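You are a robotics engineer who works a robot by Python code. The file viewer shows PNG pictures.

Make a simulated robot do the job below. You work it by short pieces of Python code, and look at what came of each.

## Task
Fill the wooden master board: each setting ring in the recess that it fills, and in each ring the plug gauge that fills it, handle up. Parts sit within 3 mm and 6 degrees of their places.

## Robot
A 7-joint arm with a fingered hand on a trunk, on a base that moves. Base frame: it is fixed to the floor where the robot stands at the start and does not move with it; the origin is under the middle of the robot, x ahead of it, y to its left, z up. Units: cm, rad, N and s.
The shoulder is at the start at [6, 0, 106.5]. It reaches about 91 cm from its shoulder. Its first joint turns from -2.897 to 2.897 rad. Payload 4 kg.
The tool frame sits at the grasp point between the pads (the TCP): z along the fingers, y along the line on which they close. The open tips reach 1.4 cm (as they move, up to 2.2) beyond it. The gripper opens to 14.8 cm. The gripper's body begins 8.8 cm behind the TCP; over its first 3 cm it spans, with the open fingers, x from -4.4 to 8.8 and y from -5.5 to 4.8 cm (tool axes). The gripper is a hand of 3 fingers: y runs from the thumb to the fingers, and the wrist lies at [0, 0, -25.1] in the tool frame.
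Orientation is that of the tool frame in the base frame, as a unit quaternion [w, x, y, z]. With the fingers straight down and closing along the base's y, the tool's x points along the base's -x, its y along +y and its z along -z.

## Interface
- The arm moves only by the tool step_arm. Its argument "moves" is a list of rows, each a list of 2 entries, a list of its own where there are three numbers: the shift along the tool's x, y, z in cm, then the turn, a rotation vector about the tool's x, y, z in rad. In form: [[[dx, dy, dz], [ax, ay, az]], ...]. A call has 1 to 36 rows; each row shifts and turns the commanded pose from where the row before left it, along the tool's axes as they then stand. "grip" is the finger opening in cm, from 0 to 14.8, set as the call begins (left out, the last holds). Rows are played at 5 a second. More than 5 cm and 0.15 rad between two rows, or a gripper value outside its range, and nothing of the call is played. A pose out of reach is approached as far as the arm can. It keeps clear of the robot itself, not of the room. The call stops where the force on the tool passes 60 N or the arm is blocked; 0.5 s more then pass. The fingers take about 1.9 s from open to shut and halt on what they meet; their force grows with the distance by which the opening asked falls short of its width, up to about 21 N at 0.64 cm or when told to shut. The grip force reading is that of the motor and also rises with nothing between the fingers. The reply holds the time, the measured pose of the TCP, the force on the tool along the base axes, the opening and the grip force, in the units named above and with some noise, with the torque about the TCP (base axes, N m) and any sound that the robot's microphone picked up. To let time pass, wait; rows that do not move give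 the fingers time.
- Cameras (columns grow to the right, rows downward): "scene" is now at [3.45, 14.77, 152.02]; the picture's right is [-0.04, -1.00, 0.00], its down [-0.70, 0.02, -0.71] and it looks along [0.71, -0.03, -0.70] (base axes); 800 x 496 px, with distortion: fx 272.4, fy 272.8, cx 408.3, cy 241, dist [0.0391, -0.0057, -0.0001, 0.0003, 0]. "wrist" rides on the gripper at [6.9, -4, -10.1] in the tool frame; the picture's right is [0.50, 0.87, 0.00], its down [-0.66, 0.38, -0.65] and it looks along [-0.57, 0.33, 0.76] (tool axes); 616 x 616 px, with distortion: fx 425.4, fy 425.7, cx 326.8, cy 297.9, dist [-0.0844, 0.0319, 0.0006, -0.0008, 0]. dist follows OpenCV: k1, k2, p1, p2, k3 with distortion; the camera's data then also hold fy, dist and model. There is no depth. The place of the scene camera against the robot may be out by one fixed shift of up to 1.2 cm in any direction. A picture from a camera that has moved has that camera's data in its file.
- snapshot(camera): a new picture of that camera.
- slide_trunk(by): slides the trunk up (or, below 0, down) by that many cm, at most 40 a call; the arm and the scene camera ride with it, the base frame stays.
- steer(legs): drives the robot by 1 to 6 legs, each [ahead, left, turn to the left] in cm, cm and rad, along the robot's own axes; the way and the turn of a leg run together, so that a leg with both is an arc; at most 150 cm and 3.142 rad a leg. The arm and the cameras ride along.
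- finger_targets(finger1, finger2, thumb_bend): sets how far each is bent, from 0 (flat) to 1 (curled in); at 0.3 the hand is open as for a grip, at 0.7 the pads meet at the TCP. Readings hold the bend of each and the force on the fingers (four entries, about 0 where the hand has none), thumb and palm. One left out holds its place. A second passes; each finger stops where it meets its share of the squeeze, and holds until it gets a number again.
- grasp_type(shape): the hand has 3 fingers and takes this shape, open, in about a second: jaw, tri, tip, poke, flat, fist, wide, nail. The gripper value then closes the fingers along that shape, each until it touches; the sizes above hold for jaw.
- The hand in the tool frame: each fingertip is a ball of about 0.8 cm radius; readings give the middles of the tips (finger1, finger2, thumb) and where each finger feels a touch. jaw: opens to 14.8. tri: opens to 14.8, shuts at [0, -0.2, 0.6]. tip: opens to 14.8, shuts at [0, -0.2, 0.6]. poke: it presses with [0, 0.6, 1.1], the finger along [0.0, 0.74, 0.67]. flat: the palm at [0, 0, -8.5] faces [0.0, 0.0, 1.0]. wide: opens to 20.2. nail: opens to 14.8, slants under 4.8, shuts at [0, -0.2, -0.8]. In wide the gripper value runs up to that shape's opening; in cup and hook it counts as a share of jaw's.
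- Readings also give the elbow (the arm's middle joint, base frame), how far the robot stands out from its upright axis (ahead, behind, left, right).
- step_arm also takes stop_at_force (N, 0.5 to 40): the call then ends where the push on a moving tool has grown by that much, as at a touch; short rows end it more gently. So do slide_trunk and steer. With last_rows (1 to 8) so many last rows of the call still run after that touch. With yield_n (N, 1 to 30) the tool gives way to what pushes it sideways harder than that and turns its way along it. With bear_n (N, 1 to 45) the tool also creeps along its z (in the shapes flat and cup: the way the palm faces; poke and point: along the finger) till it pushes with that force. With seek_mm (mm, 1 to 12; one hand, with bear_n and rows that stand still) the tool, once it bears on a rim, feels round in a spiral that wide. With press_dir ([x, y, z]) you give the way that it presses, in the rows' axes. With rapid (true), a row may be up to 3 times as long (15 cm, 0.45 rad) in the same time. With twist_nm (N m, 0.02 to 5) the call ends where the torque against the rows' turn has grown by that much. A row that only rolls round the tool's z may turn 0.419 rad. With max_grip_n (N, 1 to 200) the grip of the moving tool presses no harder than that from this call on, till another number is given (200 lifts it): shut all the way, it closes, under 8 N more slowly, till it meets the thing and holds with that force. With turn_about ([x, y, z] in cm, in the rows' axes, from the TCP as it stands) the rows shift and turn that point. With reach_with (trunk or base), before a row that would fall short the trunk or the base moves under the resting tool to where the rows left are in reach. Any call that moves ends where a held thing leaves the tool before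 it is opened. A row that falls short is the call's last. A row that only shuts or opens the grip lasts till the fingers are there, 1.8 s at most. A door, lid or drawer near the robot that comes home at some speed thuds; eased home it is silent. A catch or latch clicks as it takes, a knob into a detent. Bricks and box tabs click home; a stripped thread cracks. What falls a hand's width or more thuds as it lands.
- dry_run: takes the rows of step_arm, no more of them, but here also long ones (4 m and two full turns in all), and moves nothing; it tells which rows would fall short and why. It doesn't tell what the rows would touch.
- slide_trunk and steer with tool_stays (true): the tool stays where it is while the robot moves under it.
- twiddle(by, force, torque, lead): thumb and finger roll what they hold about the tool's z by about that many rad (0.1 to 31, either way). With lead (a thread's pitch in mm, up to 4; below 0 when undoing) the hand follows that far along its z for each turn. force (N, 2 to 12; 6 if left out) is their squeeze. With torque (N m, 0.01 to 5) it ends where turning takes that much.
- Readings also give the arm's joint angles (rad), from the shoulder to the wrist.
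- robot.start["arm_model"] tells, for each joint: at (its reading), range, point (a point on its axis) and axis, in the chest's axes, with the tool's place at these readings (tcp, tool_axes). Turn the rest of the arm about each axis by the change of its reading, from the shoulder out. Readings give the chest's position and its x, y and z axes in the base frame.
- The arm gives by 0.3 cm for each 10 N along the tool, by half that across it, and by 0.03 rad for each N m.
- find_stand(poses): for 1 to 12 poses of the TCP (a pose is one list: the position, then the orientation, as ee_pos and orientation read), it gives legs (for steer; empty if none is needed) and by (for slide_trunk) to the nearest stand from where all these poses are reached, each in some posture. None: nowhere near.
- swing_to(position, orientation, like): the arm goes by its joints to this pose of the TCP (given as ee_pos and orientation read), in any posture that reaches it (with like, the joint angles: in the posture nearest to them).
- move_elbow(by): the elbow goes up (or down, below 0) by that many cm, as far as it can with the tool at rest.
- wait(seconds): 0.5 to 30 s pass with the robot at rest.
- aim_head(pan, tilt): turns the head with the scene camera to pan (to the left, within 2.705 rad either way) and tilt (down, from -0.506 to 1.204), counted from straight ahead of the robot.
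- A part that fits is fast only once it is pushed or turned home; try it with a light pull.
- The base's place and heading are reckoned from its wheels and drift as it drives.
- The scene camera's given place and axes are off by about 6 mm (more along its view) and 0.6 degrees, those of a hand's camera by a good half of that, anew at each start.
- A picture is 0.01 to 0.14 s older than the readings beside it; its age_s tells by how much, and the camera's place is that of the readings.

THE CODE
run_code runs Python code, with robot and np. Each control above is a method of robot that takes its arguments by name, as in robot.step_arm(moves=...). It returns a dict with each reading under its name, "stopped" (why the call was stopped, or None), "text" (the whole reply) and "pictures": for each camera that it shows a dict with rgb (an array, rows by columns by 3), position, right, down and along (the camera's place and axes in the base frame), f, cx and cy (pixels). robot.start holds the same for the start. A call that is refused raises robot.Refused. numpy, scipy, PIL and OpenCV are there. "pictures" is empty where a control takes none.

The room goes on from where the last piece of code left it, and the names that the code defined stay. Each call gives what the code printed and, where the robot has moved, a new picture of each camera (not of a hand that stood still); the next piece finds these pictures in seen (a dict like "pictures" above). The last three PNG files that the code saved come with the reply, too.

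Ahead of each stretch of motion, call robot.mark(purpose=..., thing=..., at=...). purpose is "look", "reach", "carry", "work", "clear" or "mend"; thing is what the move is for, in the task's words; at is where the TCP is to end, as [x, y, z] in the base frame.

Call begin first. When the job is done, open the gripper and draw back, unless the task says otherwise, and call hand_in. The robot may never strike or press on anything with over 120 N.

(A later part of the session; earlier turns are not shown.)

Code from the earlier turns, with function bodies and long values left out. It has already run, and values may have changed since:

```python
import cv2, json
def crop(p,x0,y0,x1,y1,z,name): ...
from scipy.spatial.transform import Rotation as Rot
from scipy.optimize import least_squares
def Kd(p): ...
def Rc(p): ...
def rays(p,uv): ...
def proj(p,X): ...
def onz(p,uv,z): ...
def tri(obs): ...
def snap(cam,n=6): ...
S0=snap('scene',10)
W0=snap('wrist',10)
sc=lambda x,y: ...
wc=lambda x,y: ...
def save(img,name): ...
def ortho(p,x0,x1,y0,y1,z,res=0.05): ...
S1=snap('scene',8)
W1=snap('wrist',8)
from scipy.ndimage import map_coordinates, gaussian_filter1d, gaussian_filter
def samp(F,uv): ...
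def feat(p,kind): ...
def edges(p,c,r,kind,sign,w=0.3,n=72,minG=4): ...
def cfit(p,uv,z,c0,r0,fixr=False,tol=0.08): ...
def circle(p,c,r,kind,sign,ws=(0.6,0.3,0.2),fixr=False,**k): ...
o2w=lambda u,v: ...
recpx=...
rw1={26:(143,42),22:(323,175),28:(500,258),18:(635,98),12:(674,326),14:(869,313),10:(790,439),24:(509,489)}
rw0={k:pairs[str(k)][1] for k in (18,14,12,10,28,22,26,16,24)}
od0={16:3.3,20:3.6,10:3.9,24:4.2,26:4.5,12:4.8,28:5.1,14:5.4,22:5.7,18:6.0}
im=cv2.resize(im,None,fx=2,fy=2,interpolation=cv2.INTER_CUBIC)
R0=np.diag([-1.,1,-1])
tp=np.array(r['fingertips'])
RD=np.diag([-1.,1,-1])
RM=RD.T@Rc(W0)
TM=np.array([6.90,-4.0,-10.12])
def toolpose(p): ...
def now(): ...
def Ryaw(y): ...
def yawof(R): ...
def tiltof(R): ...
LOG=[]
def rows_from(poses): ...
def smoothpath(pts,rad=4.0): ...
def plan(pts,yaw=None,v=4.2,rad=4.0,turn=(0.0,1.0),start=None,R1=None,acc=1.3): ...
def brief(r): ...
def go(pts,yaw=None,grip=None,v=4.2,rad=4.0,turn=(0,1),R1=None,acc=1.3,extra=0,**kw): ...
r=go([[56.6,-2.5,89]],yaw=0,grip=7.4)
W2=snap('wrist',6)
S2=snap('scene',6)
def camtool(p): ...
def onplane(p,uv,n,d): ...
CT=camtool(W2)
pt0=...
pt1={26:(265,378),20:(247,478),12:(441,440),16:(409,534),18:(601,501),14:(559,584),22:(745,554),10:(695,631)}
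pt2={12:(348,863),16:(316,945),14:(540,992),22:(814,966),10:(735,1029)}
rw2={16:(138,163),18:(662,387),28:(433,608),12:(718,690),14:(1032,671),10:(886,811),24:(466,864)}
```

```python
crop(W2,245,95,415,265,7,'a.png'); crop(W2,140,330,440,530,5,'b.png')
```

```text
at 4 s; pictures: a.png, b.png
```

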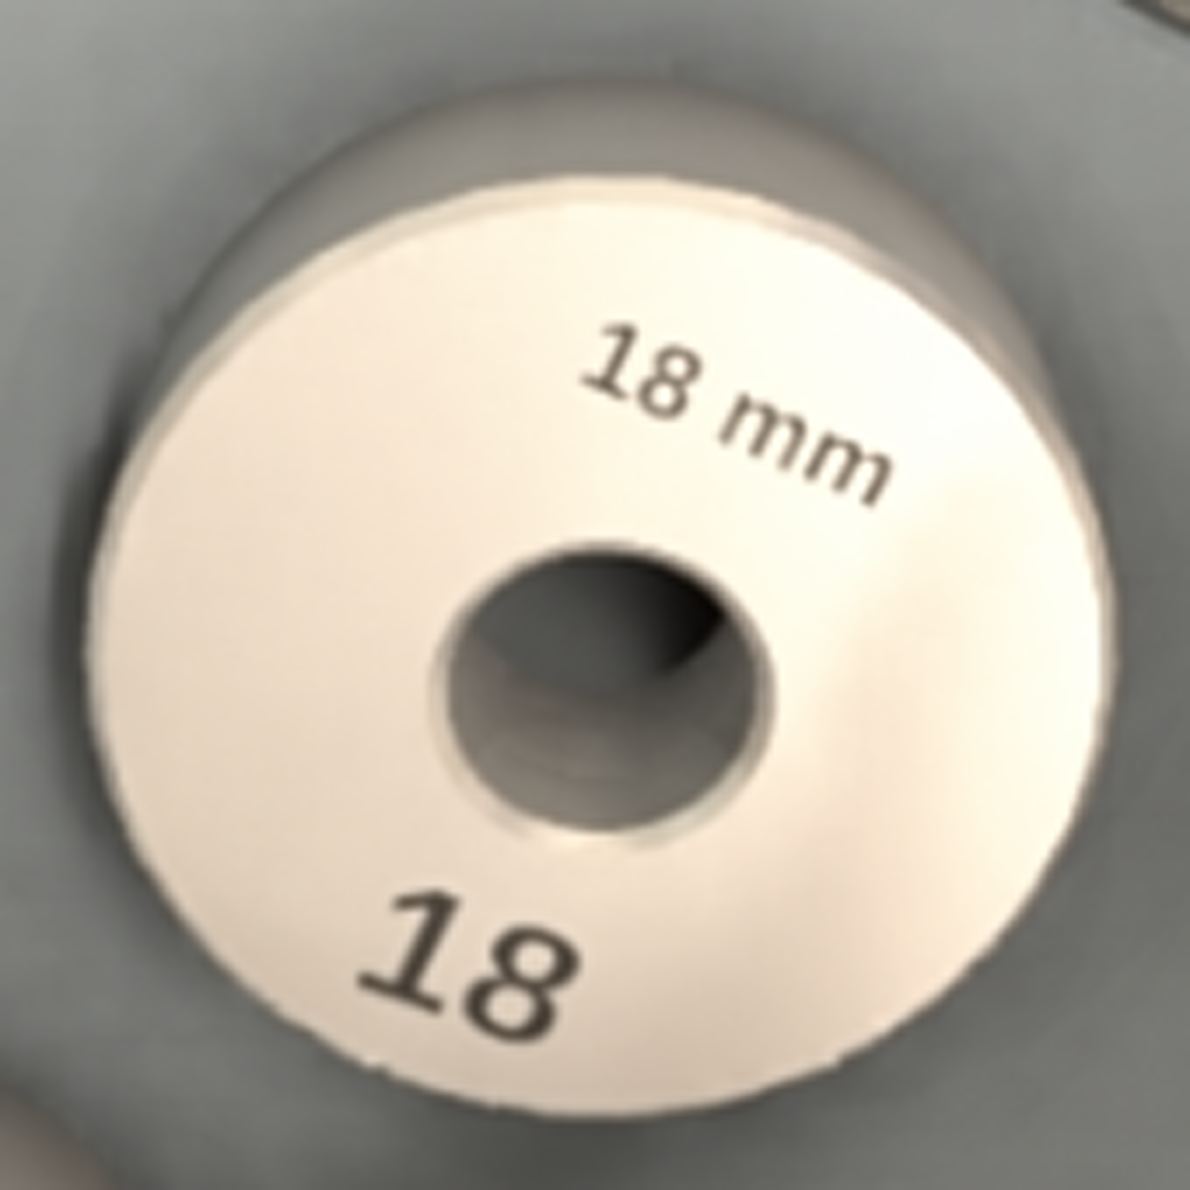

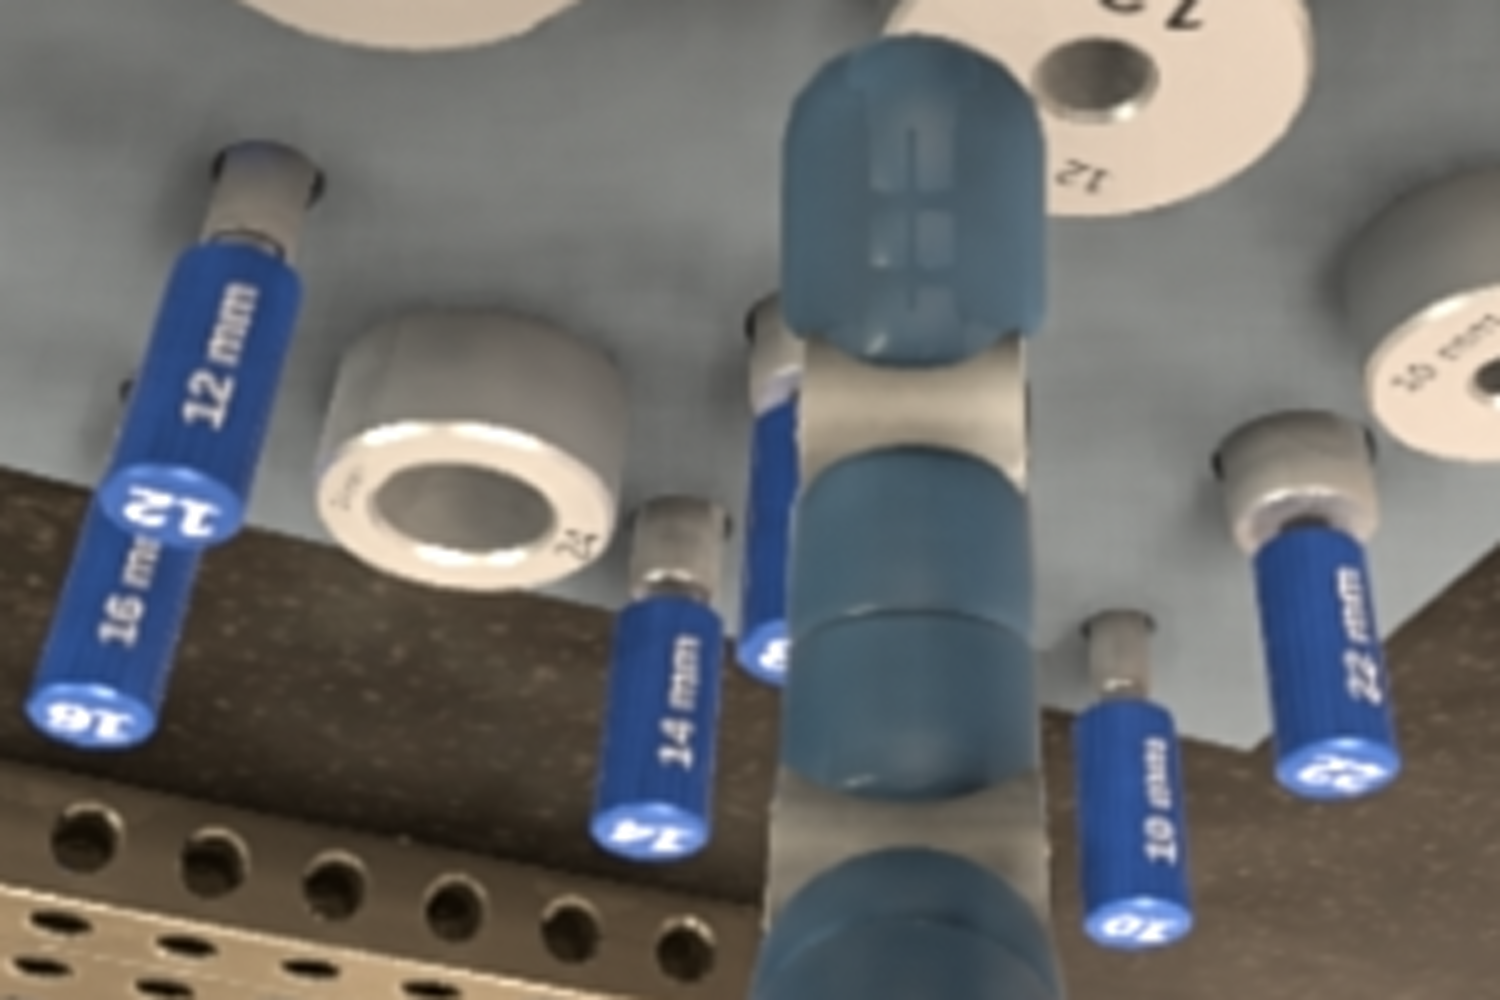

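```python
from scipy.sparse import lil_matrix
MATCH={16:'N2',20:'F3',10:'N4',24:'F1',26:'F5',12:'N1',28:'N5',14:'F4',22:'N3',18:'F2'}
RECOF={v:k for k,v in MATCH.items()}
PIC={}; OBS=[]; PAR={}; PRI={}
def par(n,v,sig=None,mu=None):
    PAR[n]=np.array(v,float).ravel()
    if sig is not None: PRI[n]=(PAR[n].copy() if mu is None else np.array(mu,float).ravel(),np.ones_like(PAR[n])*sig)
par('wT',[0,0,0],0.3);par('wR',[0,0,0],0.01);par('sT',[0,0,0],0.8);par('sR',[0,0,0],0.015);par('base0',[0,0,0],[0.5,0.5,0.005])
par('zr',82.0,5);par('zb',81.0,5);par('dod',0,0.1);par('did',0,0.02);par('cl',0.1,0.1)
def addpic(n,p,kind,base0=False):
    PIC[n]=dict(p=p,kind=kind,base0=base0)
    par('d'+n,np.zeros(6),[0.1]*3+[0.002]*3 if kind=='w' else [0.05]*3+[0.001]*3)
def corr(p,kind='w',d=np.zeros(6),P=None,base0=False):
    P=P or PAR; R=Rc(p); pos=np.array(p['position'],float)
    if kind=='w':
        Rt=R@RM.T; t=pos-Rt@TM+d[:3]; Rt=Rot.from_rotvec(d[3:]).as_matrix()@Rt
        pos=t+Rt@(TM+P['wT']); R=Rt@RM@Rot.from_rotvec(P['wR']).as_matrix()
    else:
        pos=pos+P['sT']+d[:3]; R=Rot.from_rotvec(d[3:]).as_matrix()@R@Rot.from_rotvec(P['sR']).as_matrix()
    if base0:
        B=Rot.from_rotvec([0,0,P['base0'][2]]).as_matrix(); pos=B@pos+np.r_[P['base0'][:2],0]; R=B@R
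    q=dict(p); q['position']=pos; q['right'],q['down'],q['along']=R.T; return q
def cam(n,P=None):
    P=P or PAR; c=PIC[n]; return corr(c['p'],c['kind'],P['d'+n],P,c['base0'])
def geom(name,P=None):
    P=P or PAR; t,k=name
    if t=='ro': return np.r_[P['r%d'%k],P['zr']],(od0[k]+P['dod'][0])/2,['r%d'%k,'zr','dod']
    if t=='ri': return np.r_[P['r%d'%k],P['zr']],(k/10+P['did'][0])/2,['r%d'%k,'zr','did']
    if t=='rec': return np.r_[P[k],P['zb']],(od0[RECOF[k]]+P['cl'][0])/2,[k,'zb','cl']
    if t=='so': return np.r_[P['s%d'%k],P['zs']],(od0[k]+P['dod'][0])/2,['s%d'%k,'zs','dod']
    if t=='si': return np.r_[P['s%d'%k],P['zs']],(k/10+P['did'][0])/2,['s%d'%k,'zs','did']
    if t=='pt': return np.r_[P['p%d'%k],P['zp']],P['rp'][0],['p%d'%k,'zp','rp']
KIND={'ro':('red',-1),'ri':('red',1),'so':('red',-1),'si':('red',1),'rec':('wood',1)}
def camrays(p,uv):
    return rays(p,uv)@Rc(p)
def observe(n,name,c=None,ws=(0.35,0.2,0.12),minn=30,step=2,wt=1.0):
    q=cam(n); c0,r0,_=geom(name); c=c0 if c is None else c
    kind,sg=KIND[name[0]]
    if PIC[n]['kind']=='s': ws=[max(w,0.3) for w in ws]
    f=circle(q,c,r0,kind,sg,ws=ws)
    if f is None or f['n']<minn or abs(f['r']-r0)>0.15: return None
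    OBS[:]=[o for o in OBS if not(o['n']==n and o['name']==name)]
    uv=f['uv'][::step]; s=np.linalg.norm(f['c']-q['position'])/q['f']
    OBS.append(dict(n=n,name=name,uv=uv,rc=camrays(q,uv),s=s/wt)); return f
def ores(o,q,P):
    c,r_,_=geom(o['name'],P); R=np.array([q['right'],q['down'],q['along']]).T
    d=o['rc']@R.T; X=q['position']+d*((c[2]-q['position'][2])/d[:,2])[:,None]
    return (np.linalg.norm(X[:,:2]-c[:2],axis=1)-r_)/o['s']
def BA(free=None,pics=None,verbose=True,sig=0.6):
    obs=[o for o in OBS if pics is None or o['n'] in pics]
    names=list(PAR) if free is None else free
    idx={};i=0
    for n in names: idx[n]=slice(i,i+len(PAR[n])); i+=len(PAR[n])
    x0=np.concatenate([PAR[n] for n in names]); pn=[n for n in names if n in PRI]
    def unpack(x):
        P=dict(PAR); P.update({n:x[idx[n]] for n in names}); return P
    def rob(e): return np.sign(e)*np.sqrt(np.log1p((e/0.5)**2))*0.5/sig
    def f(x):
        P=unpack(x); C={n:cam(n,P) for n in set(o['n'] for o in obs)}
        return np.concatenate([rob(ores(o,C[o['n']],P)) for o in obs]+[(P[n]-PRI[n][0])/PRI[n][1] for n in pn])
    m=sum(len(o['uv']) for o in obs)+sum(len(PAR[n]) for n in pn)
    Sp=np.zeros((m,i),bool); j=0
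    for o in obs:
        k=PIC[o['n']]['kind']
        for n in geom(o['name'])[2]+['d'+o['n'],k+'T',k+'R']+(['base0'] if PIC[o['n']]['base0'] else []):
            if n in idx: Sp[j:j+len(o['uv']),idx[n]]=True
        j+=len(o['uv'])
    for n in pn: Sp[j:j+len(PAR[n]),idx[n]]=True; j+=len(PAR[n])
    from scipy.optimize._numdiff import approx_derivative, group_columns
    from scipy.sparse import csr_matrix
    Sp=csr_matrix(Sp); grp=group_columns(Sp)
    def solve(fun,x,it):
        lam=1e-6; e=fun(x)
        for _ in range(it):
            J=approx_derivative(fun,x,method='2-point',abs_step=1e-6,sparsity=(Sp,grp),f0=e); H=(J.T@J).toarray(); g=J.T@e
            for _2 in range(8):
                dx=-np.linalg.solve(H+lam*np.diag(np.diag(H))+1e-9*np.eye(len(x)),g); e2=fun(x+dx)
                if e2@e2<=e@e: break
                lam*=30
            else: break
            gain=e@e-e2@e2; x=x+dx; e=e2; lam=max(lam/10,1e-9)
            if gain<0.02: break
        return x,H
    def f0(x):
        P=unpack(x); C={n:cam(n,P) for n in set(o['n'] for o in obs)}
        return np.concatenate([ores(o,C[o['n']],P)/sig for o in obs]+[(P[n]-PRI[n][0])/PRI[n][1] for n in pn])
    x,H=solve(f0,x0,4); x,H=solve(f,x,15)
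    PAR.update({n:x[idx[n]].copy() for n in names})
    sd=np.sqrt(np.diag(np.linalg.inv(H+1e-9*np.eye(len(x))))); SD={n:sd[idx[n]] for n in names}
    if verbose:
        for n in sorted(set(o['n'] for o in obs)):
            e=np.concatenate([ores(o,cam(n),PAR) for o in obs if o['n']==n]); print(n,'rms %.2f'%np.sqrt(np.mean(e**2)),len(e),PAR['d'+n][:3],PAR['d'+n][3:]*1000)
        for n in names:
            if n in('wT','sT','zr','zb','dod','did','cl','zs','zp','rp'): print(n,np.round(PAR[n],3).tolist(),'+-',np.round(SD[n],3).tolist())
            if n in('wR','sR','base0'): print(n,np.round(PAR[n],4).tolist(),'+-',np.round(SD[n],4).tolist())
    return SD
addpic('W0',W0,'w',True);addpic('W1',W1,'w');addpic('W2',W2,'w');addpic('S0',S0,'s',True);addpic('S1',S1,'s')
for k in od0: par('r%d'%k,onz(W0,wc(*rw0[k]),82)[0,:2])
for k,(u,v,d) in recpx.items(): par(k,o2w(u,v))
for k in od0:
    for n,D,f_ in (('W0',rw0,lambda a:wc(*a)),('W1',rw1,lambda a:np.array(a)/2-.25),('W2',rw2,lambda a:np.array(a)/2-.25)):
        if k in D:
            c=onz(cam(n),f_(D[k]),82)[0]
            a=observe(n,('ro',k),c); b=observe(n,('ri',k),c,wt=0.5)
            if a is None: print('miss',n,k)
    for n in('S0','S1'):
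        a=observe(n,('ro',k),np.r_[PAR['r%d'%k]+[0.4,0],82],ws=(0.6,0.4,0.3),minn=55,wt=0.5)
for k in recpx:
    for n in('S0','S1'): observe(n,('rec',k),ws=(0.6,0.4,0.3))
for n,ks in (('W0',['F5','N5','F4','N4','F3']),('W1',['F5','F4','N5'])):
    for k in ks:
        a=observe(n,('rec',k),ws=(0.8,0.4,0.2),minn=45); print(n,k,a and (a['c'],a['r'],a['n']))
import time; t=time.time(); SD=BA(); print(time.time()-t)
for k in od0: print(k,PAR['r%d'%k],MATCH[k],PAR[MATCH[k]])
```

```text
miss W2 28
miss W2 14
miss W2 18
W0 F5 (array([63.4 , 22.73, 81.  ]), np.float64(2.357719145103872), 72)
W0 N5 (array([55.91, 22.08, 81.  ]), np.float64(2.669441859410638), 72)
W0 F4 (array([62.69, 30.  , 81.  ]), np.float64(2.8076618847914085), 72)
W0 N4 (array([55.21, 29.36, 81.  ]), np.float64(2.0523222448233445), 72)
W0 F3 (array([61.98, 37.27, 81.  ]), np.float64(1.8781745354369506), 72)
W1 F5 (array([63.71, 23.09, 81.  ]), np.float64(2.3991216884542164), 72)
W1 F4 (array([63.  , 30.44, 81.  ]), np.float64(2.8532715410152947), 72)
W1 N5 (array([56.12, 22.4 , 81.  ]), np.float64(2.7088079369504694), 65)
S0 rms 0.13 664 [-0.01 -0.01  0.  ] [-0.11  0.2  -0.18]
S1 rms 0.11 697 [ 0.01  0.01 -0.  ] [ 0.15 -0.22  0.17]
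W0 rms 0.15 900 [0.06 0.04 0.17] [ 1.35 -1.48 -0.39]
W1 rms 0.19 664 [-0.   -0.05 -0.1 ] [-1.47  0.68 -1.18]
W2 rms 0.26 385 [-0.05  0.02 -0.07] [0.17 0.71 1.38]
wT [-0.09, 0.117, 0.001] +- [0.283, 0.284, 0.282]
wR [-0.0013, -0.0019, 0.0032] +- [0.0018, 0.0051, 0.0058]
sT [-0.628, -0.804, -0.059] +- [0.386, 0.398, 0.363]
sR [0.005, -0.0041, 0.0091] +- [0.0033, 0.0058, 0.0055]
base0 [0.346, 0.0664, -0.0] +- [0.116, 0.1762, 0.0015]
zr [83.223] +- [0.307]
zb [81.916] +- [0.312]
dod [-0.105] +- [0.015]
did [-0.014] +- [0.009]
cl [0.119] +- [0.019]
1.7175893783569336
16 [ 57.19 -12.58] N2 [54.27 43.28]
20 [ 57.94 -18.02] F3 [62.28 36.72]
10 [65.48 10.89] N4 [55.56 28.9 ]
24 [74.92  0.53] F1 [60.99 51.17]
26 [ 63.47 -19.06] F5 [63.59 22.36]
12 [63.41  3.26] N1 [53.59 50.49]
28 [64.48 -4.45] N5 [56.21 21.72]
14 [58.65 10.23] F4 [62.93 29.53]
22 [ 64.77 -11.91] N3 [54.89 36.07]
18 [56.49 -2.5 ] F2 [61.64 43.95]
at 4 s; pictures: none, as the robot has not moved
```

```python
def overlay(n,names=None,z=2,name='a.png',extra=None):
    q=cam(n); im=cv2.resize(np.clip(q['rgb'],0,255).astype(np.uint8),None,fx=z,fy=z,interpolation=cv2.INTER_CUBIC)
    th=np.linspace(0,2*np.pi,60)
    for o in OBS:
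        if o['n']==n:
            for u in o['uv']: cv2.circle(im,(int(round((u[0]+.5)*z-.5)),int(round((u[1]+.5)*z-.5))),1,(255,0,0),-1)
    for c,r_ in (extra or []):
        for u in proj(q,c+np.c_[np.cos(th),np.sin(th),0*th]*r_):
            if np.all(np.abs(u)<2000): cv2.circle(im,(int(round((u[0]+.5)*z-.5)),int(round((u[1]+.5)*z-.5))),1,(0,255,255),-1)
    save(im,name)
for it in range(2):
    for k in od0:
        for n,D in (('W0',rw0),('W1',rw1),('W2',rw2)):
            if k in D:
                a=observe(n,('ro',k),ws=(0.2,0.12)); b=observe(n,('ri',k),ws=(0.2,0.12),wt=0.5)
                if it: print(n,k,a and (round(2*a['r']-od0[k],3),a['n'],round(a['e'],3)),b and (round(2*b['r']-k/10,3),b['n']))
    SD=BA(verbose=it==1)
for k in od0: print(k,PAR['r%d'%k],MATCH[k],PAR[MATCH[k]])
overlay('W2')
```

```text
W0 16 (np.float64(-0.096), 72, np.float64(0.013)) (np.float64(0.012), 72)
W2 16 (np.float64(-0.098), 72, np.float64(0.01)) (np.float64(-0.004), 72)
W0 20 (np.float64(-0.096), 72, np.float64(0.02)) (np.float64(-0.021), 72)
W0 10 (np.float64(-0.075), 72, np.float64(0.019)) (np.float64(-0.082), 72)
W1 10 (np.float64(-0.129), 72, np.float64(0.014)) (np.float64(0.023), 72)
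W2 10 (np.float64(-0.083), 72, np.float64(0.028)) (np.float64(-0.082), 72)
W0 24 (np.float64(-0.084), 72, np.float64(0.021)) (np.float64(-0.074), 72)
W1 24 (np.float64(-0.118), 72, np.float64(0.019)) (np.float64(-0.013), 72)
W2 24 (np.float64(-0.06), 71, np.float64(0.033)) (np.float64(-0.074), 72)
W0 26 (np.float64(-0.094), 72, np.float64(0.018)) (np.float64(-0.044), 72)
W1 26 (np.float64(-0.12), 49, np.float64(0.011)) (np.float64(0.01), 60)
W0 12 (np.float64(-0.087), 72, np.float64(0.015)) (np.float64(-0.044), 72)
W1 12 (np.float64(-0.138), 72, np.float64(0.015)) (np.float64(0.096), 72)
W2 12 (np.float64(-0.088), 55, np.float64(0.014)) (np.float64(-0.026), 70)
W0 28 (np.float64(-0.099), 72, np.float64(0.015)) (np.float64(-0.046), 72)
W1 28 (np.float64(-0.123), 72, np.float64(0.011)) (np.float64(-0.007), 72)
W2 28 (np.float64(-0.103), 72, np.float64(0.015)) (np.float64(-0.018), 72)
W0 14 (np.float64(-0.083), 72, np.float64(0.016)) (np.float64(-0.064), 72)
W1 14 (np.float64(-0.133), 72, np.float64(0.013)) (np.float64(0.037), 72)
W2 14 (np.float64(-0.083), 49, np.float64(0.026)) (np.float64(-0.034), 69)
W0 22 (np.float64(-0.074), 72, np.float64(0.014)) (np.float64(-0.04), 72)
W1 22 (np.float64(-0.112), 72, np.float64(0.01)) (np.float64(-0.001), 72)
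W0 18 (np.float64(-0.109), 72, np.float64(0.015)) (np.float64(0.01), 72)
W1 18 (np.float64(-0.119), 72, np.float64(0.02)) (np.float64(-0.01), 72)
W2 18 (np.float64(-0.111), 67, np.float64(0.011)) (np.float64(0.001), 68)
S0 rms 0.13 664 [-0.01 -0.01  0.  ] [-0.1   0.19 -0.19]
S1 rms 0.11 697 [ 0.01  0.01 -0.  ] [ 0.14 -0.2   0.18]
W0 rms 0.15 900 [0.06 0.04 0.17] [ 1.44 -1.6  -0.35]
W1 rms 0.20 664 [-0.   -0.04 -0.1 ] [-1.46  0.7  -1.09]
W2 rms 0.31 479 [-0.05  0.01 -0.07] [0.06 0.79 1.25]
wT [-0.092, 0.116, -0.0] +- [0.283, 0.284, 0.282]
wR [-0.001, -0.0019, 0.0029] +- [0.0017, 0.0051, 0.0058]
sT [-0.639, -0.792, -0.067] +- [0.385, 0.396, 0.357]
sR [0.0051, -0.004, 0.0088] +- [0.0033, 0.0058, 0.0055]
base0 [0.3412, 0.0643, -0.0] +- [0.1129, 0.1755, 0.0015]
zr [83.209] +- [0.301]
zb [81.901] +- [0.306]
dod [-0.103] +- [0.014]
did [-0.012] +- [0.008]
cl [0.119] +- [0.018]
16 [ 57.19 -12.59] N2 [54.26 43.27]
20 [ 57.94 -18.03] F3 [62.27 36.72]
10 [65.48 10.88] N4 [55.55 28.9 ]
24 [74.93  0.52] F1 [60.97 51.16]
26 [ 63.48 -19.07] F5 [63.59 22.36]
12 [63.42  3.25] N1 [53.58 50.48]
28 [64.48 -4.45] N5 [56.21 21.72]
14 [58.65 10.23] F4 [62.93 29.52]
22 [ 64.77 -11.92] N3 [54.88 36.07]
18 [56.49 -2.51] F2 [61.62 43.95]
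at 4 s; pictures: a.png
```

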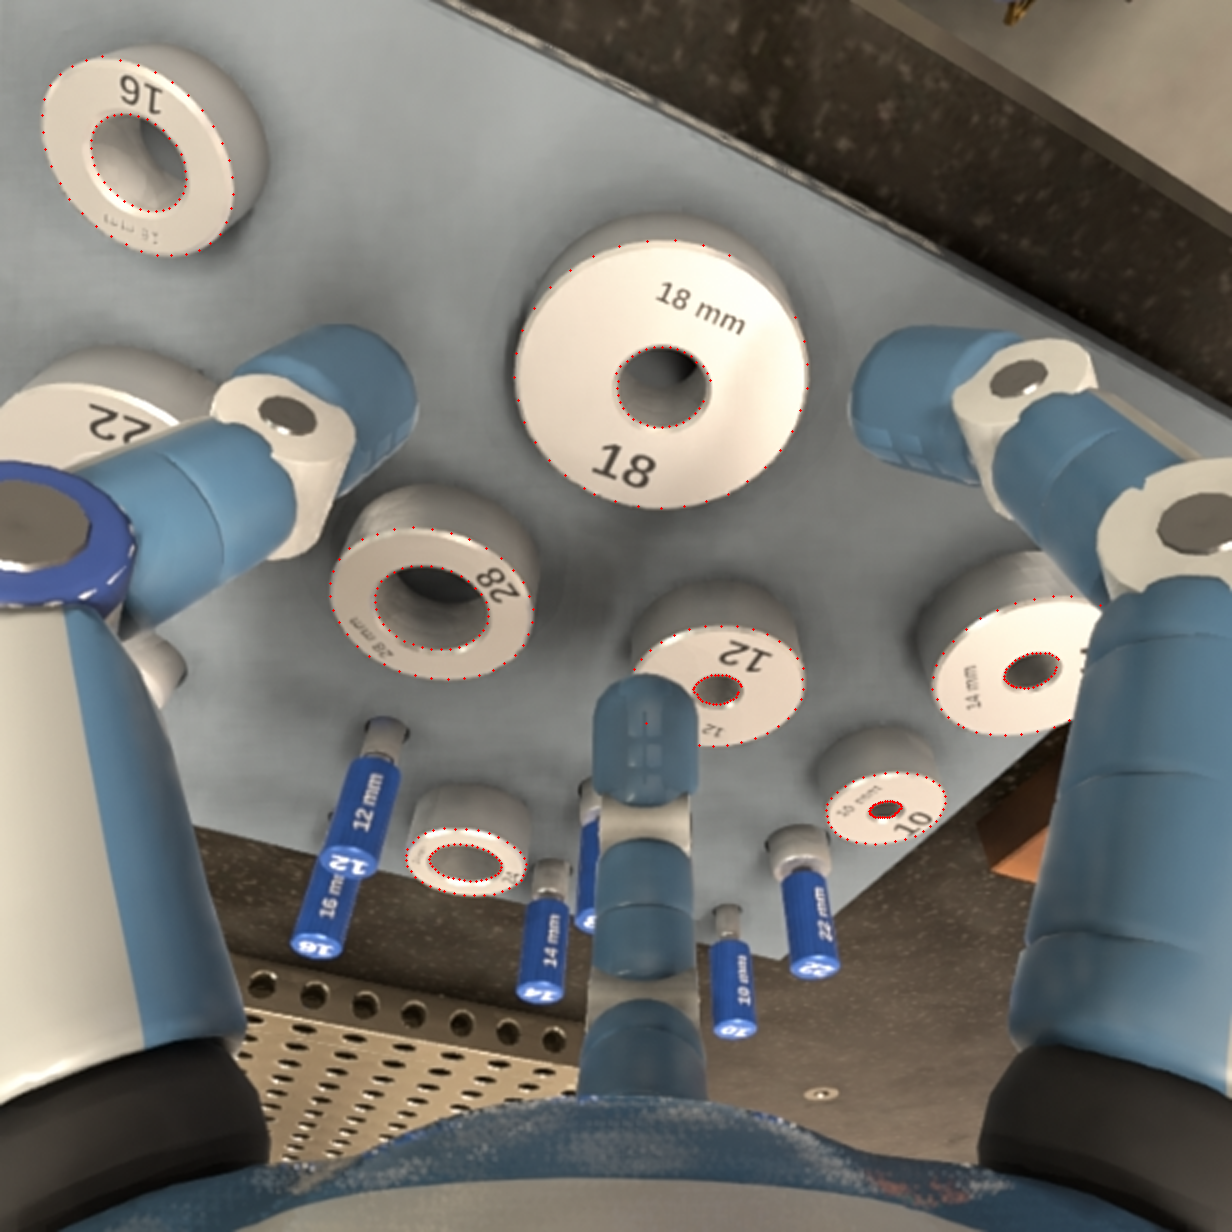

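```python
od={k:v-0.1 for k,v in od0.items()}
def zscan(n,c,r_,zs,near=True,kind='red',span=0.7):
    q=cam(n); F=feat(q,kind); a0=np.arctan2(*(q['position'][:2]-c)[::-1])+(0 if near else np.pi)
    a=a0+np.linspace(-span,span,25)
    I=np.array([samp(F,proj(q,np.c_[c[0]+r_*np.cos(a),c[1]+r_*np.sin(a),np.full(25,z)])).mean() for z in zs]); return I
import matplotlib; matplotlib.use('Agg'); import matplotlib.pyplot as plt
fig,ax=plt.subplots(2,1,figsize=(12,10)); zs=np.arange(79,84,0.02)
for n,k in (('W2',18),('W2',28),('W2',24),('W2',10),('W2',16),('W0',18),('W0',14),('W0',12)):
    ax[0].plot(zs,zscan(n,PAR['r%d'%k],od[k]/2,zs,kind='blue'),label=n+str(k))
for n,k in (('W0','F5'),('W0','N5'),('W0','F4'),('W1','F5'),('W1','F4'),('W0','N4')):
    ax[1].plot(zs,zscan(n,PAR[k],od[RECOF[k]]/2+0.11,zs,near=False,kind='gray'),label=n+k)
for a in ax: a.legend(); a.grid(); a.set_xticks(np.arange(79,84,0.25))
plt.savefig('a.png'); plt.close()
C0,C1,C2=cam('W0'),cam('W1'),cam('W2')
PT={}
for k in range(10,30,2):
    o=[]
    if k in pt0:o.append((C0,wc(*pt0[k])))
    if k in pt1:o.append((C1,np.array(pt1[k])/2-.25))
    if k in pt2:o.append((C2,np.array(pt2[k])/2-.25))
    if len(o)>1:
        X,e=tri(o); print(k,X,np.round(e,2))
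    else: X=onz(*o[0],86.3)[0]; print(k,X)
    PT[k]=X
print('trayNL',*tri([(C0,wc(1192,497)),(C1,(1049/2,186/2))]))
print('trayFL',*tri([(C2,(780/2,958/2)),(C1,(735/2,629/2))]))
print('screw',*tri([(C0,wc(1164,868)),(C1,(980/2,611/2))]))
crop(W1,430,120,600,320,6,'b.png')
```

```text
Traceback (most recent call last):
  File "code14", line 7, in <module>
    import matplotlib; matplotlib.use('Agg'); import matplotlib.pyplot as plt
    ^^^^^^^^^^^^^^^^^
ModuleNotFoundError: No module named 'matplotlib'
at 4 s; pictures: none, as the robot has not moved
```

```python
zs=np.arange(79,84,0.02)
def peaks(I,zs,n=3):
    g=gaussian_filter1d(I,2,order=1); a=np.abs(g); j=[i for i in range(1,len(a)-1) if a[i]>a[i-1] and a[i]>=a[i+1]]
    j=sorted(j,key=lambda i:-a[i])[:n]; return [(round(float(zs[i]),2),round(float(g[i]),2)) for i in sorted(j)]
for n,k in (('W2',18),('W2',28),('W2',24),('W2',10),('W2',16),('W0',18),('W0',14),('W0',12)):
    print(n,k,peaks(zscan(n,PAR['r%d'%k],od[k]/2,zs,kind='blue'),zs))
for n,k in (('W0','F5'),('W0','N5'),('W0','F4'),('W1','F5'),('W1','F4'),('W0','N4')):
    print(n,k,peaks(zscan(n,PAR[k],od[RECOF[k]]/2+0.11,zs,near=False,kind='gray'),zs))
C0,C1,C2=cam('W0'),cam('W1'),cam('W2')
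PT={}
for k in range(10,30,2):
    o=[]
    if k in pt0:o.append((C0,wc(*pt0[k])))
    if k in pt1:o.append((C1,np.array(pt1[k])/2-.25))
    if k in pt2:o.append((C2,np.array(pt2[k])/2-.25))
    if len(o)>1:
        X,e=tri(o); print(k,X,np.round(e,2))
    else: X=onz(*o[0],86.3)[0]; print(k,X)
    PT[k]=X
print('trayNL',*tri([(C0,wc(1192,497)),(C1,(1049/2,186/2))]))
print('trayFL',*tri([(C2,(780/2,958/2)),(C1,(735/2,629/2))]))
print('screw',*tri([(C0,wc(1164,868)),(C1,(980/2,611/2))]))
crop(W1,430,120,600,320,6,'b.png')
```

```text
W2 18 [(81.42, -0.33), (83.22, -1.03), (83.72, 0.73)]
W2 28 [(81.42, -0.6), (83.2, -1.46), (83.64, 0.18)]
W2 24 [(81.4, -0.54), (83.38, -2.62), (83.82, 1.41)]
W2 10 [(81.4, -0.43), (83.18, -1.54), (83.34, -1.61)]
W2 16 [(81.42, -0.7), (83.16, -1.17), (83.52, -0.56)]
W0 18 [(81.46, -0.31), (83.16, -0.7), (83.52, -0.5)]
W0 14 [(81.42, -0.31), (83.28, 0.32), (83.5, -0.46)]
W0 12 [(81.44, -0.31), (83.1, -0.48), (83.52, -0.84)]
W0 F5 [(80.92, -2.89), (81.7, 4.22), (83.7, -1.47)]
W0 N5 [(80.26, -0.33), (80.92, -3.15), (81.78, 4.82)]
W0 F4 [(80.92, -3.24), (81.78, 4.35), (83.3, -1.32)]
W1 F5 [(80.24, -0.32), (80.9, -2.88), (81.7, 3.98)]
W1 F4 [(80.32, -0.33), (80.9, -2.8), (81.78, 4.26)]
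W0 N4 [(79.08, -0.66), (80.94, -3.19), (81.78, 5.04)]
10 [76.23 12.08 85.97] [0.01 0.01]
12 [71.9  -3.64 86.17] [0.07 0.04 0.04]
14 [76.87  4.46 86.01] [0.04 0.02 0.02]
16 [77.65 -3.1  85.96] [0.07 0.02 0.05]
18 [71.22  3.92 86.24] [0.01 0.01]
20 [ 78.07 -10.72  86.2 ] [0.01 0.01]
22 [70.66 11.55 86.04] [0.13 0.08 0.06]
24 [ 73.07 -18.76  86.3 ]
26 [ 72.7  -11.21  86.14] [0. 0.]
28 [ 78.5  -18.29  86.3 ]
trayNL [50.83 14.15 81.2 ] [np.float64(0.03481040109534983), np.float64(0.03481040109535533)]
trayFL [78.75 16.66 81.08] [np.float64(0.030235782173425825), np.float64(0.030235782173430835)]
screw [70.89 29.81 79.76] [np.float64(0.034026125534742616), np.float64(0.03402612553473192)]
at 4 s; pictures: b.png
```

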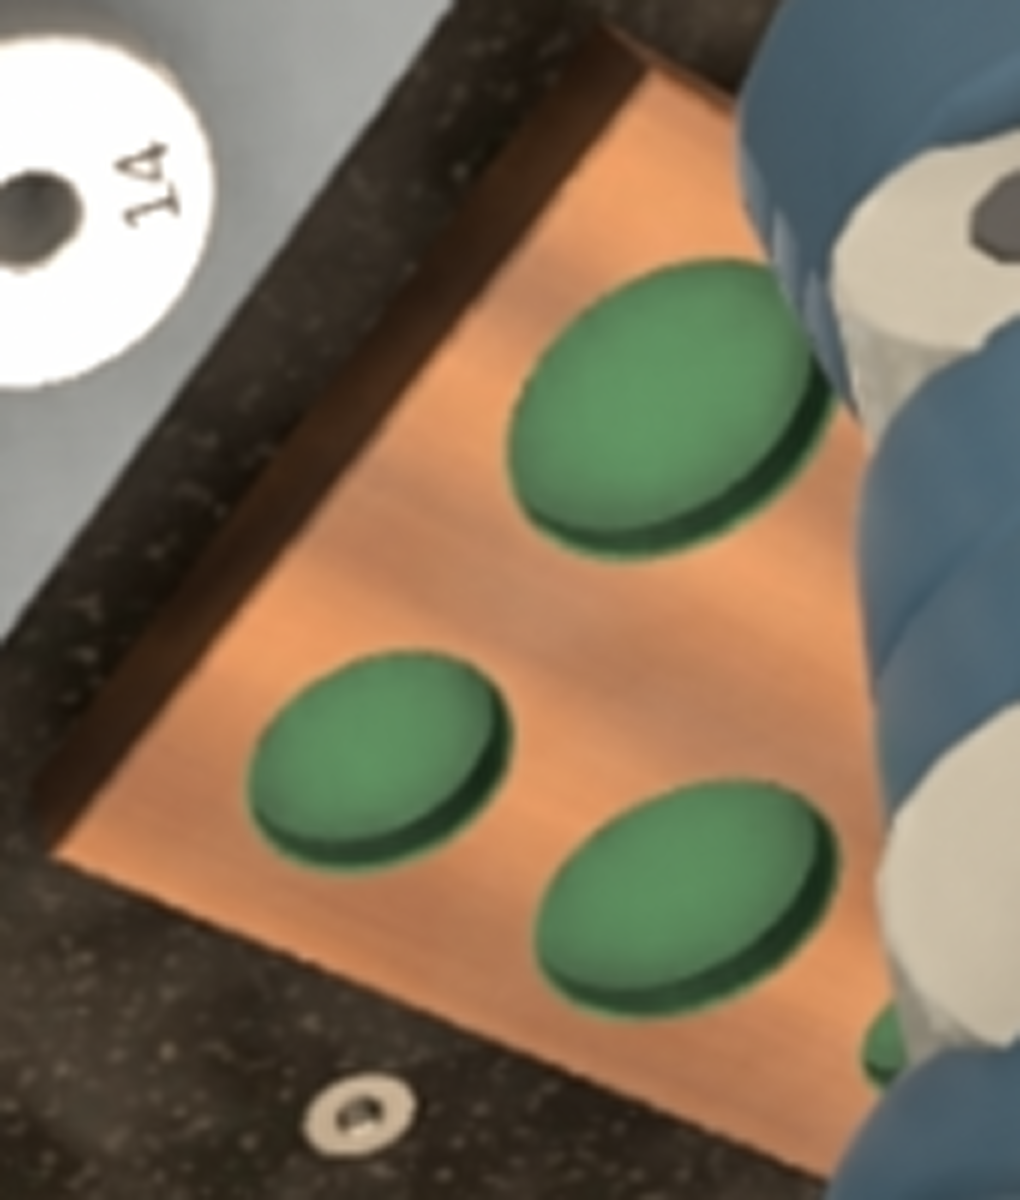

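```python
PRI['wT']=(np.array([0.1,0.173,0.]),np.array([0.2,0.2,0.2])); PAR['wT']=np.array([0.1,0.173,0.])
PRI['dod']=(np.array([-0.1]),np.array([0.01]))
SD=BA(verbose=False); print(PAR['wT'],PAR['zr'],PAR['zb'],PAR['r18'])
def truepose(n):
    p,R=toolpose(PIC[n]['p']); d=PAR['d'+n]; return p+d[:3],Rot.from_rotvec(d[3:]).as_matrix()@R
def go(pts,yaw=None,grip=None,v=4.2,rad=4.0,turn=(0,1),R1=None,acc=1.3,extra=0,start=None,**kw):
    rows=rows_from(plan(pts,yaw,v,rad,turn,start=start,R1=R1,acc=acc))+[[[0,0,0],[0,0,0]]]*extra
    if grip is not None: kw['grip']=grip
    r=robot.step_arm(moves=rows,**kw); brief(r); return r
Z=[[0,0,0],[0,0,0]]
robot.mark(purpose="reach",thing="setting ring 18",at=[*PAR['r18'].round(2),83.2])
r=go([np.r_[PAR['r18'],83.2]],yaw=0,start=truepose('W2'),v=2.0)
W3=snap('wrist',4)
r=robot.step_arm(moves=[Z],grip=4.5); brief(r); print(r['text'])
W4=snap('wrist',4)
crop(W4,0,0,616,616,2,'b.png')
```

```text
[0.05 0.22 0.  ] [83.2] [81.89] [56.36 -2.41]
t 5.1 stop None | tcp [56.42 -2.29 83.36] ee [56.3, -2.35, 83.45] yaw -0.000 tilt [0.7 2.1] | F [0.0, 0.6, 0.1] grip 7.34 0.0
t 6.8 stop None | tcp [56.41 -2.3  83.38] ee [56.29, -2.35, 83.47] yaw -0.001 tilt [1.4 1.9] | F [0.3, -0.2, 0.1] grip 5.55 21.5
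clock: 6.8
ee_pos: [56.29, -2.35, 83.47]
orientation: [0.0, 0.0, 1.0, -0.001]
wrist_force: [0.3, -0.2, 0.1]
mean force: [0.0, -0.2, 0.05]
wrist_torque: [0.05, -0.01, 0.0]
grip_width: 5.55
grasp_force: 21.5
shape: jaw
bend: [0.56, 0.57, 0.55]
finger forces: [17.1, 16.8, 0.0, 0.0, 17.9, 0.1]
fingertips: [[2.86, 1.7, 0.5], [-2.89, 1.73, 0.45], [-0.01, -3.54, 0.53]]
touch: [[2.45, 1.47, 0.5], [-2.44, 1.39, 0.41], [-0.08, -3.0, 0.47]]
joint angles: [0.084, 0.396, -0.227, 2.325, 0.206, 0.438, -2.053]
elbow: [40.88, 5.02, 136.25]
joints allow a turn about the tool's z of: [5.934, -2.269]
trunk travel left (down, up): [-50.0, 9.0]
robot x, y, heading: [18.69, 7.28, -0.001]
stands out: [44.2, 34.2, 32.9, 31.7]
chest position: [18.82, 7.08, 106.57]
chest axes: [[1.0, -0.0005, -0.0002], [0.0005, 1.0, 0.0], [0.0002, 0.0, 1.0]]
head pan, tilt: [-0.035, 0.777]
at 7 s; pictures: scene, wrist, b.png
```

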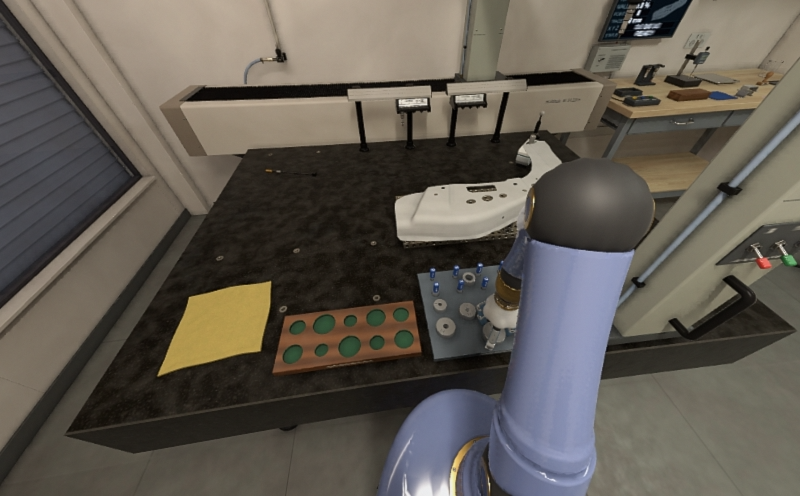

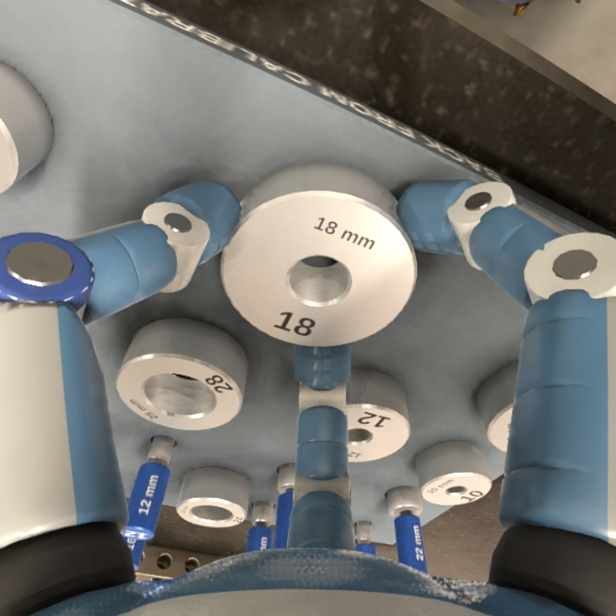

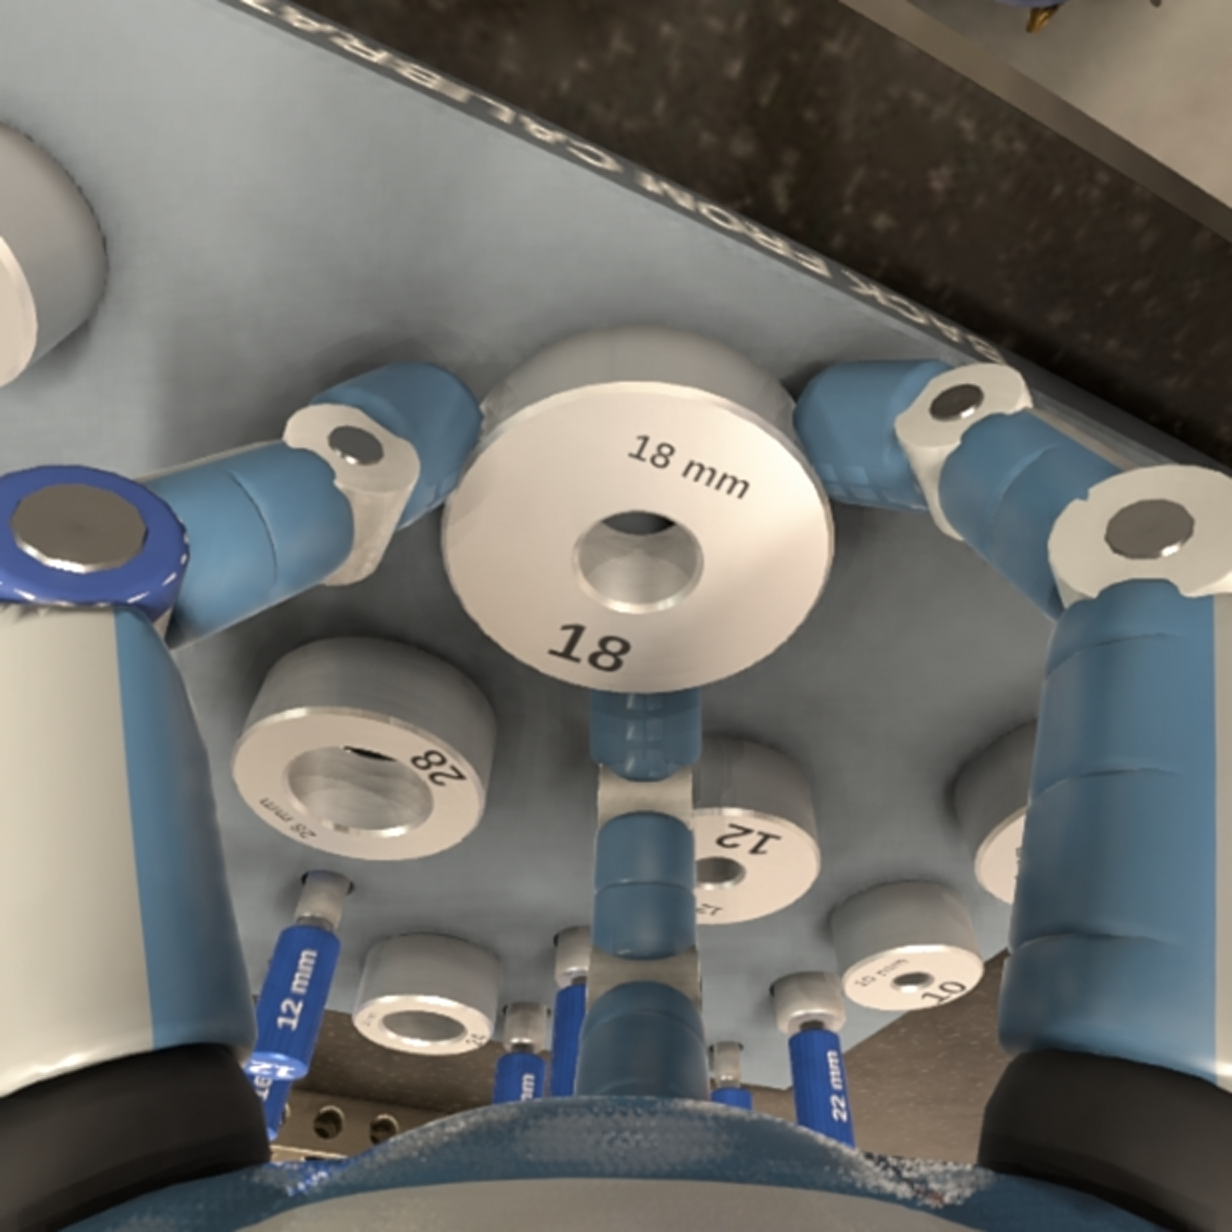

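```python
def camtool(p):
    q=dict(p); q['position']=TM+PAR['wT']; q['right'],q['down'],q['along']=(RM@Rot.from_rotvec(PAR['wR']).as_matrix()).T; return q
def fit3d(q,sets,c0,tilt=False,fixz=False):
    # sets: list of (uv,radius); circles share one centre; returns centre, tilt, rms
    RS=[(rays(q,uv),r_) for uv,r_ in sets]
    def f(v):
        c=v[:3].copy()
        if fixz: c[2]=c0[2]
        n=np.array([v[3],v[4],1.]) if tilt else np.array([0,0,1.]); out=[]
        for d,r_ in RS:
            X=q['position']+d*(((c-q['position'])@n)/(d@n))[:,None]; out.append(np.linalg.norm(X-c,axis=1)-r_)
        return np.concatenate(out+[v[3:]*0.01,[(v[2]-c0[2])*0.001]])
    s_=least_squares(f,np.r_[c0,0,0],loss='cauchy',f_scale=0.015)
    return s_.x[:3],s_.x[3:],np.median(np.abs(s_.fun))
def ring_in_hand(p,k,z0=0.1,c0=(0,-0.1)):
    q=camtool(p); c=np.array([*c0,z0])
    for w in (0.45,0.25,0.12):
        uo=edges(q,c,od[k]/2,'red',-1,w); ui=edges(q,c,k/20,'red',1,min(w,0.25))
        c,_,e=fit3d(q,[(uo,od[k]/2)],c)
    c2,t,e2=fit3d(q,[(uo,od[k]/2)],c,tilt=True)
    ci,_,ei=fit3d(q,[(ui,k/20)],c,fixz=True)
    print('ring in hand',c,'e %.3f'%e,'| with tilt',c2,np.round(np.degrees(t),1),'e %.3f'%e2,'| bore',ci[:2])
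    return c
def tipcentre(r):
    T=np.array(r['fingertips']); v=least_squares(lambda v:np.linalg.norm(T[:,:2]-v[:2],axis=1)-v[2],[0,0,2]).x; return v
addpic('W3',W3,'w'); addpic('W4',W4,'w')
for it in range(2):
  for n,ks in (('W3',(18,28,10,24,12)),('W4',(28,10,24))):
    for k in ks:
        observe(n,('ro',k)); observe(n,('ri',k),wt=0.5)
  SD=BA(verbose=it)
h=ring_in_hand(W4,18); h3=ring_in_hand(W3,18); print(tipcentre(r)); print(truepose('W4')[0])
```

```text
S0 rms 0.13 664 [-0.02 -0.01  0.  ] [-0.13  0.24 -0.26]
S1 rms 0.11 697 [ 0.01  0.01 -0.01] [ 0.17 -0.25  0.25]
W0 rms 0.14 900 [0.08 0.05 0.21] [ 1.47 -1.94 -0.42]
W1 rms 0.22 664 [ 0.08 -0.   -0.09] [-1.47  1.09 -1.  ]
W2 rms 0.31 479 [-0.01  0.04 -0.03] [0.09 0.43 1.31]
W3 rms 0.79 327 [-0.07 -0.05 -0.03] [-0.04 -0.22  0.29]
W4 rms 0.64 208 [-0.07 -0.03 -0.06] [ 0.04  0.48 -0.34]
wT [0.054, 0.218, -0.006] +- [0.195, 0.195, 0.194]
wR [0.0007, -0.0012, 0.0024] +- [0.0012, 0.005, 0.0057]
sT [-0.724, -0.668, -0.149] +- [0.335, 0.348, 0.293]
sR [0.0048, -0.0037, 0.0076] +- [0.0033, 0.0057, 0.0055]
base0 [0.4045, 0.0918, -0.0001] +- [0.1009, 0.17, 0.0015]
zr [83.245] +- [0.203]
zb [81.941] +- [0.208]
dod [-0.102] +- [0.008]
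did [-0.025] +- [0.006]
cl [0.107] +- [0.014]
ring in hand [-0.09 -0.02  0.03] e 0.006 | with tilt [-0.09 -0.02  0.02] [0.1 0.1] e 0.005 | bore [-0.09 -0.02]
ring in hand [-0.02 -0.05  0.1 ] e 0.006 | with tilt [-0.01 -0.05  0.09] [ 0.1 -0.1] e 0.005 | bore [-0.02 -0.04]
[-0.02 -0.13  3.41]
[56.34 -2.33 83.32]
at 7 s; pictures: none, as the robot has not moved
```

```python
PRI['wT']=(np.array([0.11,0.13,0.]),np.array([0.04,0.04,0.15])); SD=BA(verbose=False)
p,_=now()
tgt=np.r_[PAR['F2'],89.5]
robot.mark(purpose="carry",thing="setting ring 18",at=[*PAR['F2'].round(2),83.3])
r=go([[p[0],p[1],90.5],tgt],yaw=0,rad=4.0)
print(r['text'])
W5=snap('wrist',4); S5=snap('scene',4)
h=ring_in_hand(W5,18); print(tipcentre(r))
addpic('W5',W5,'w')
overlay('W5',extra=[geom(('rec',k))[:2] for k in recpx])
```

```text
t 11.0 stop None | tcp [61.43 43.92 89.3 ] ee [61.32, 43.89, 89.1] yaw -0.001 tilt [ 3.5 -3.8] | F [0.2, -0.1, -3.6] grip 5.57 20.5
clock: 11.0
ee_pos: [61.32, 43.89, 89.1]
orientation: [0.001, 0.001, 1.0, -0.002]
wrist_force: [0.2, -0.1, -3.6]
wrist_torque: [0.01, 0.03, -0.02]
grip_width: 5.57
grasp_force: 20.5
shape: jaw
bend: [0.57, 0.57, 0.55]
finger forces: [16.8, 16.9, 0.1, 0.0, 20.1, 0.0]
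fingertips: [[2.84, 1.6, 0.52], [-2.89, 1.73, 0.45], [-0.01, -3.54, 0.53]]
touch: [[2.46, 1.44, 0.46], [-2.54, 1.45, 0.48], [-0.02, -2.96, 0.53]]
joint angles: [-0.836, 0.67, -0.066, 1.541, 0.045, 0.935, -0.812]
elbow: [40.88, 24.44, 130.64]
joints allow a turn about the tool's z of: [4.363, -2.793]
trunk travel left (down, up): [-50.0, 9.0]
robot x, y, heading: [18.69, 7.28, -0.001]
stands out: [49.2, 34.2, 42.5, 31.7]
chest position: [18.82, 7.12, 106.55]
chest axes: [[1.0, -0.0005, -0.0002], [0.0005, 1.0, -0.0003], [0.0002, 0.0003, 1.0]]
head pan, tilt: [-0.035, 0.777]
ring in hand [-0.1  -0.14  0.06] e 0.006 | with tilt [-0.09 -0.16  0.04] [0.3 0.3] e 0.004 | bore [-0.1  -0.15]
[-0.07 -0.15  3.39]
at 11 s; pictures: scene, wrist, a.png
```

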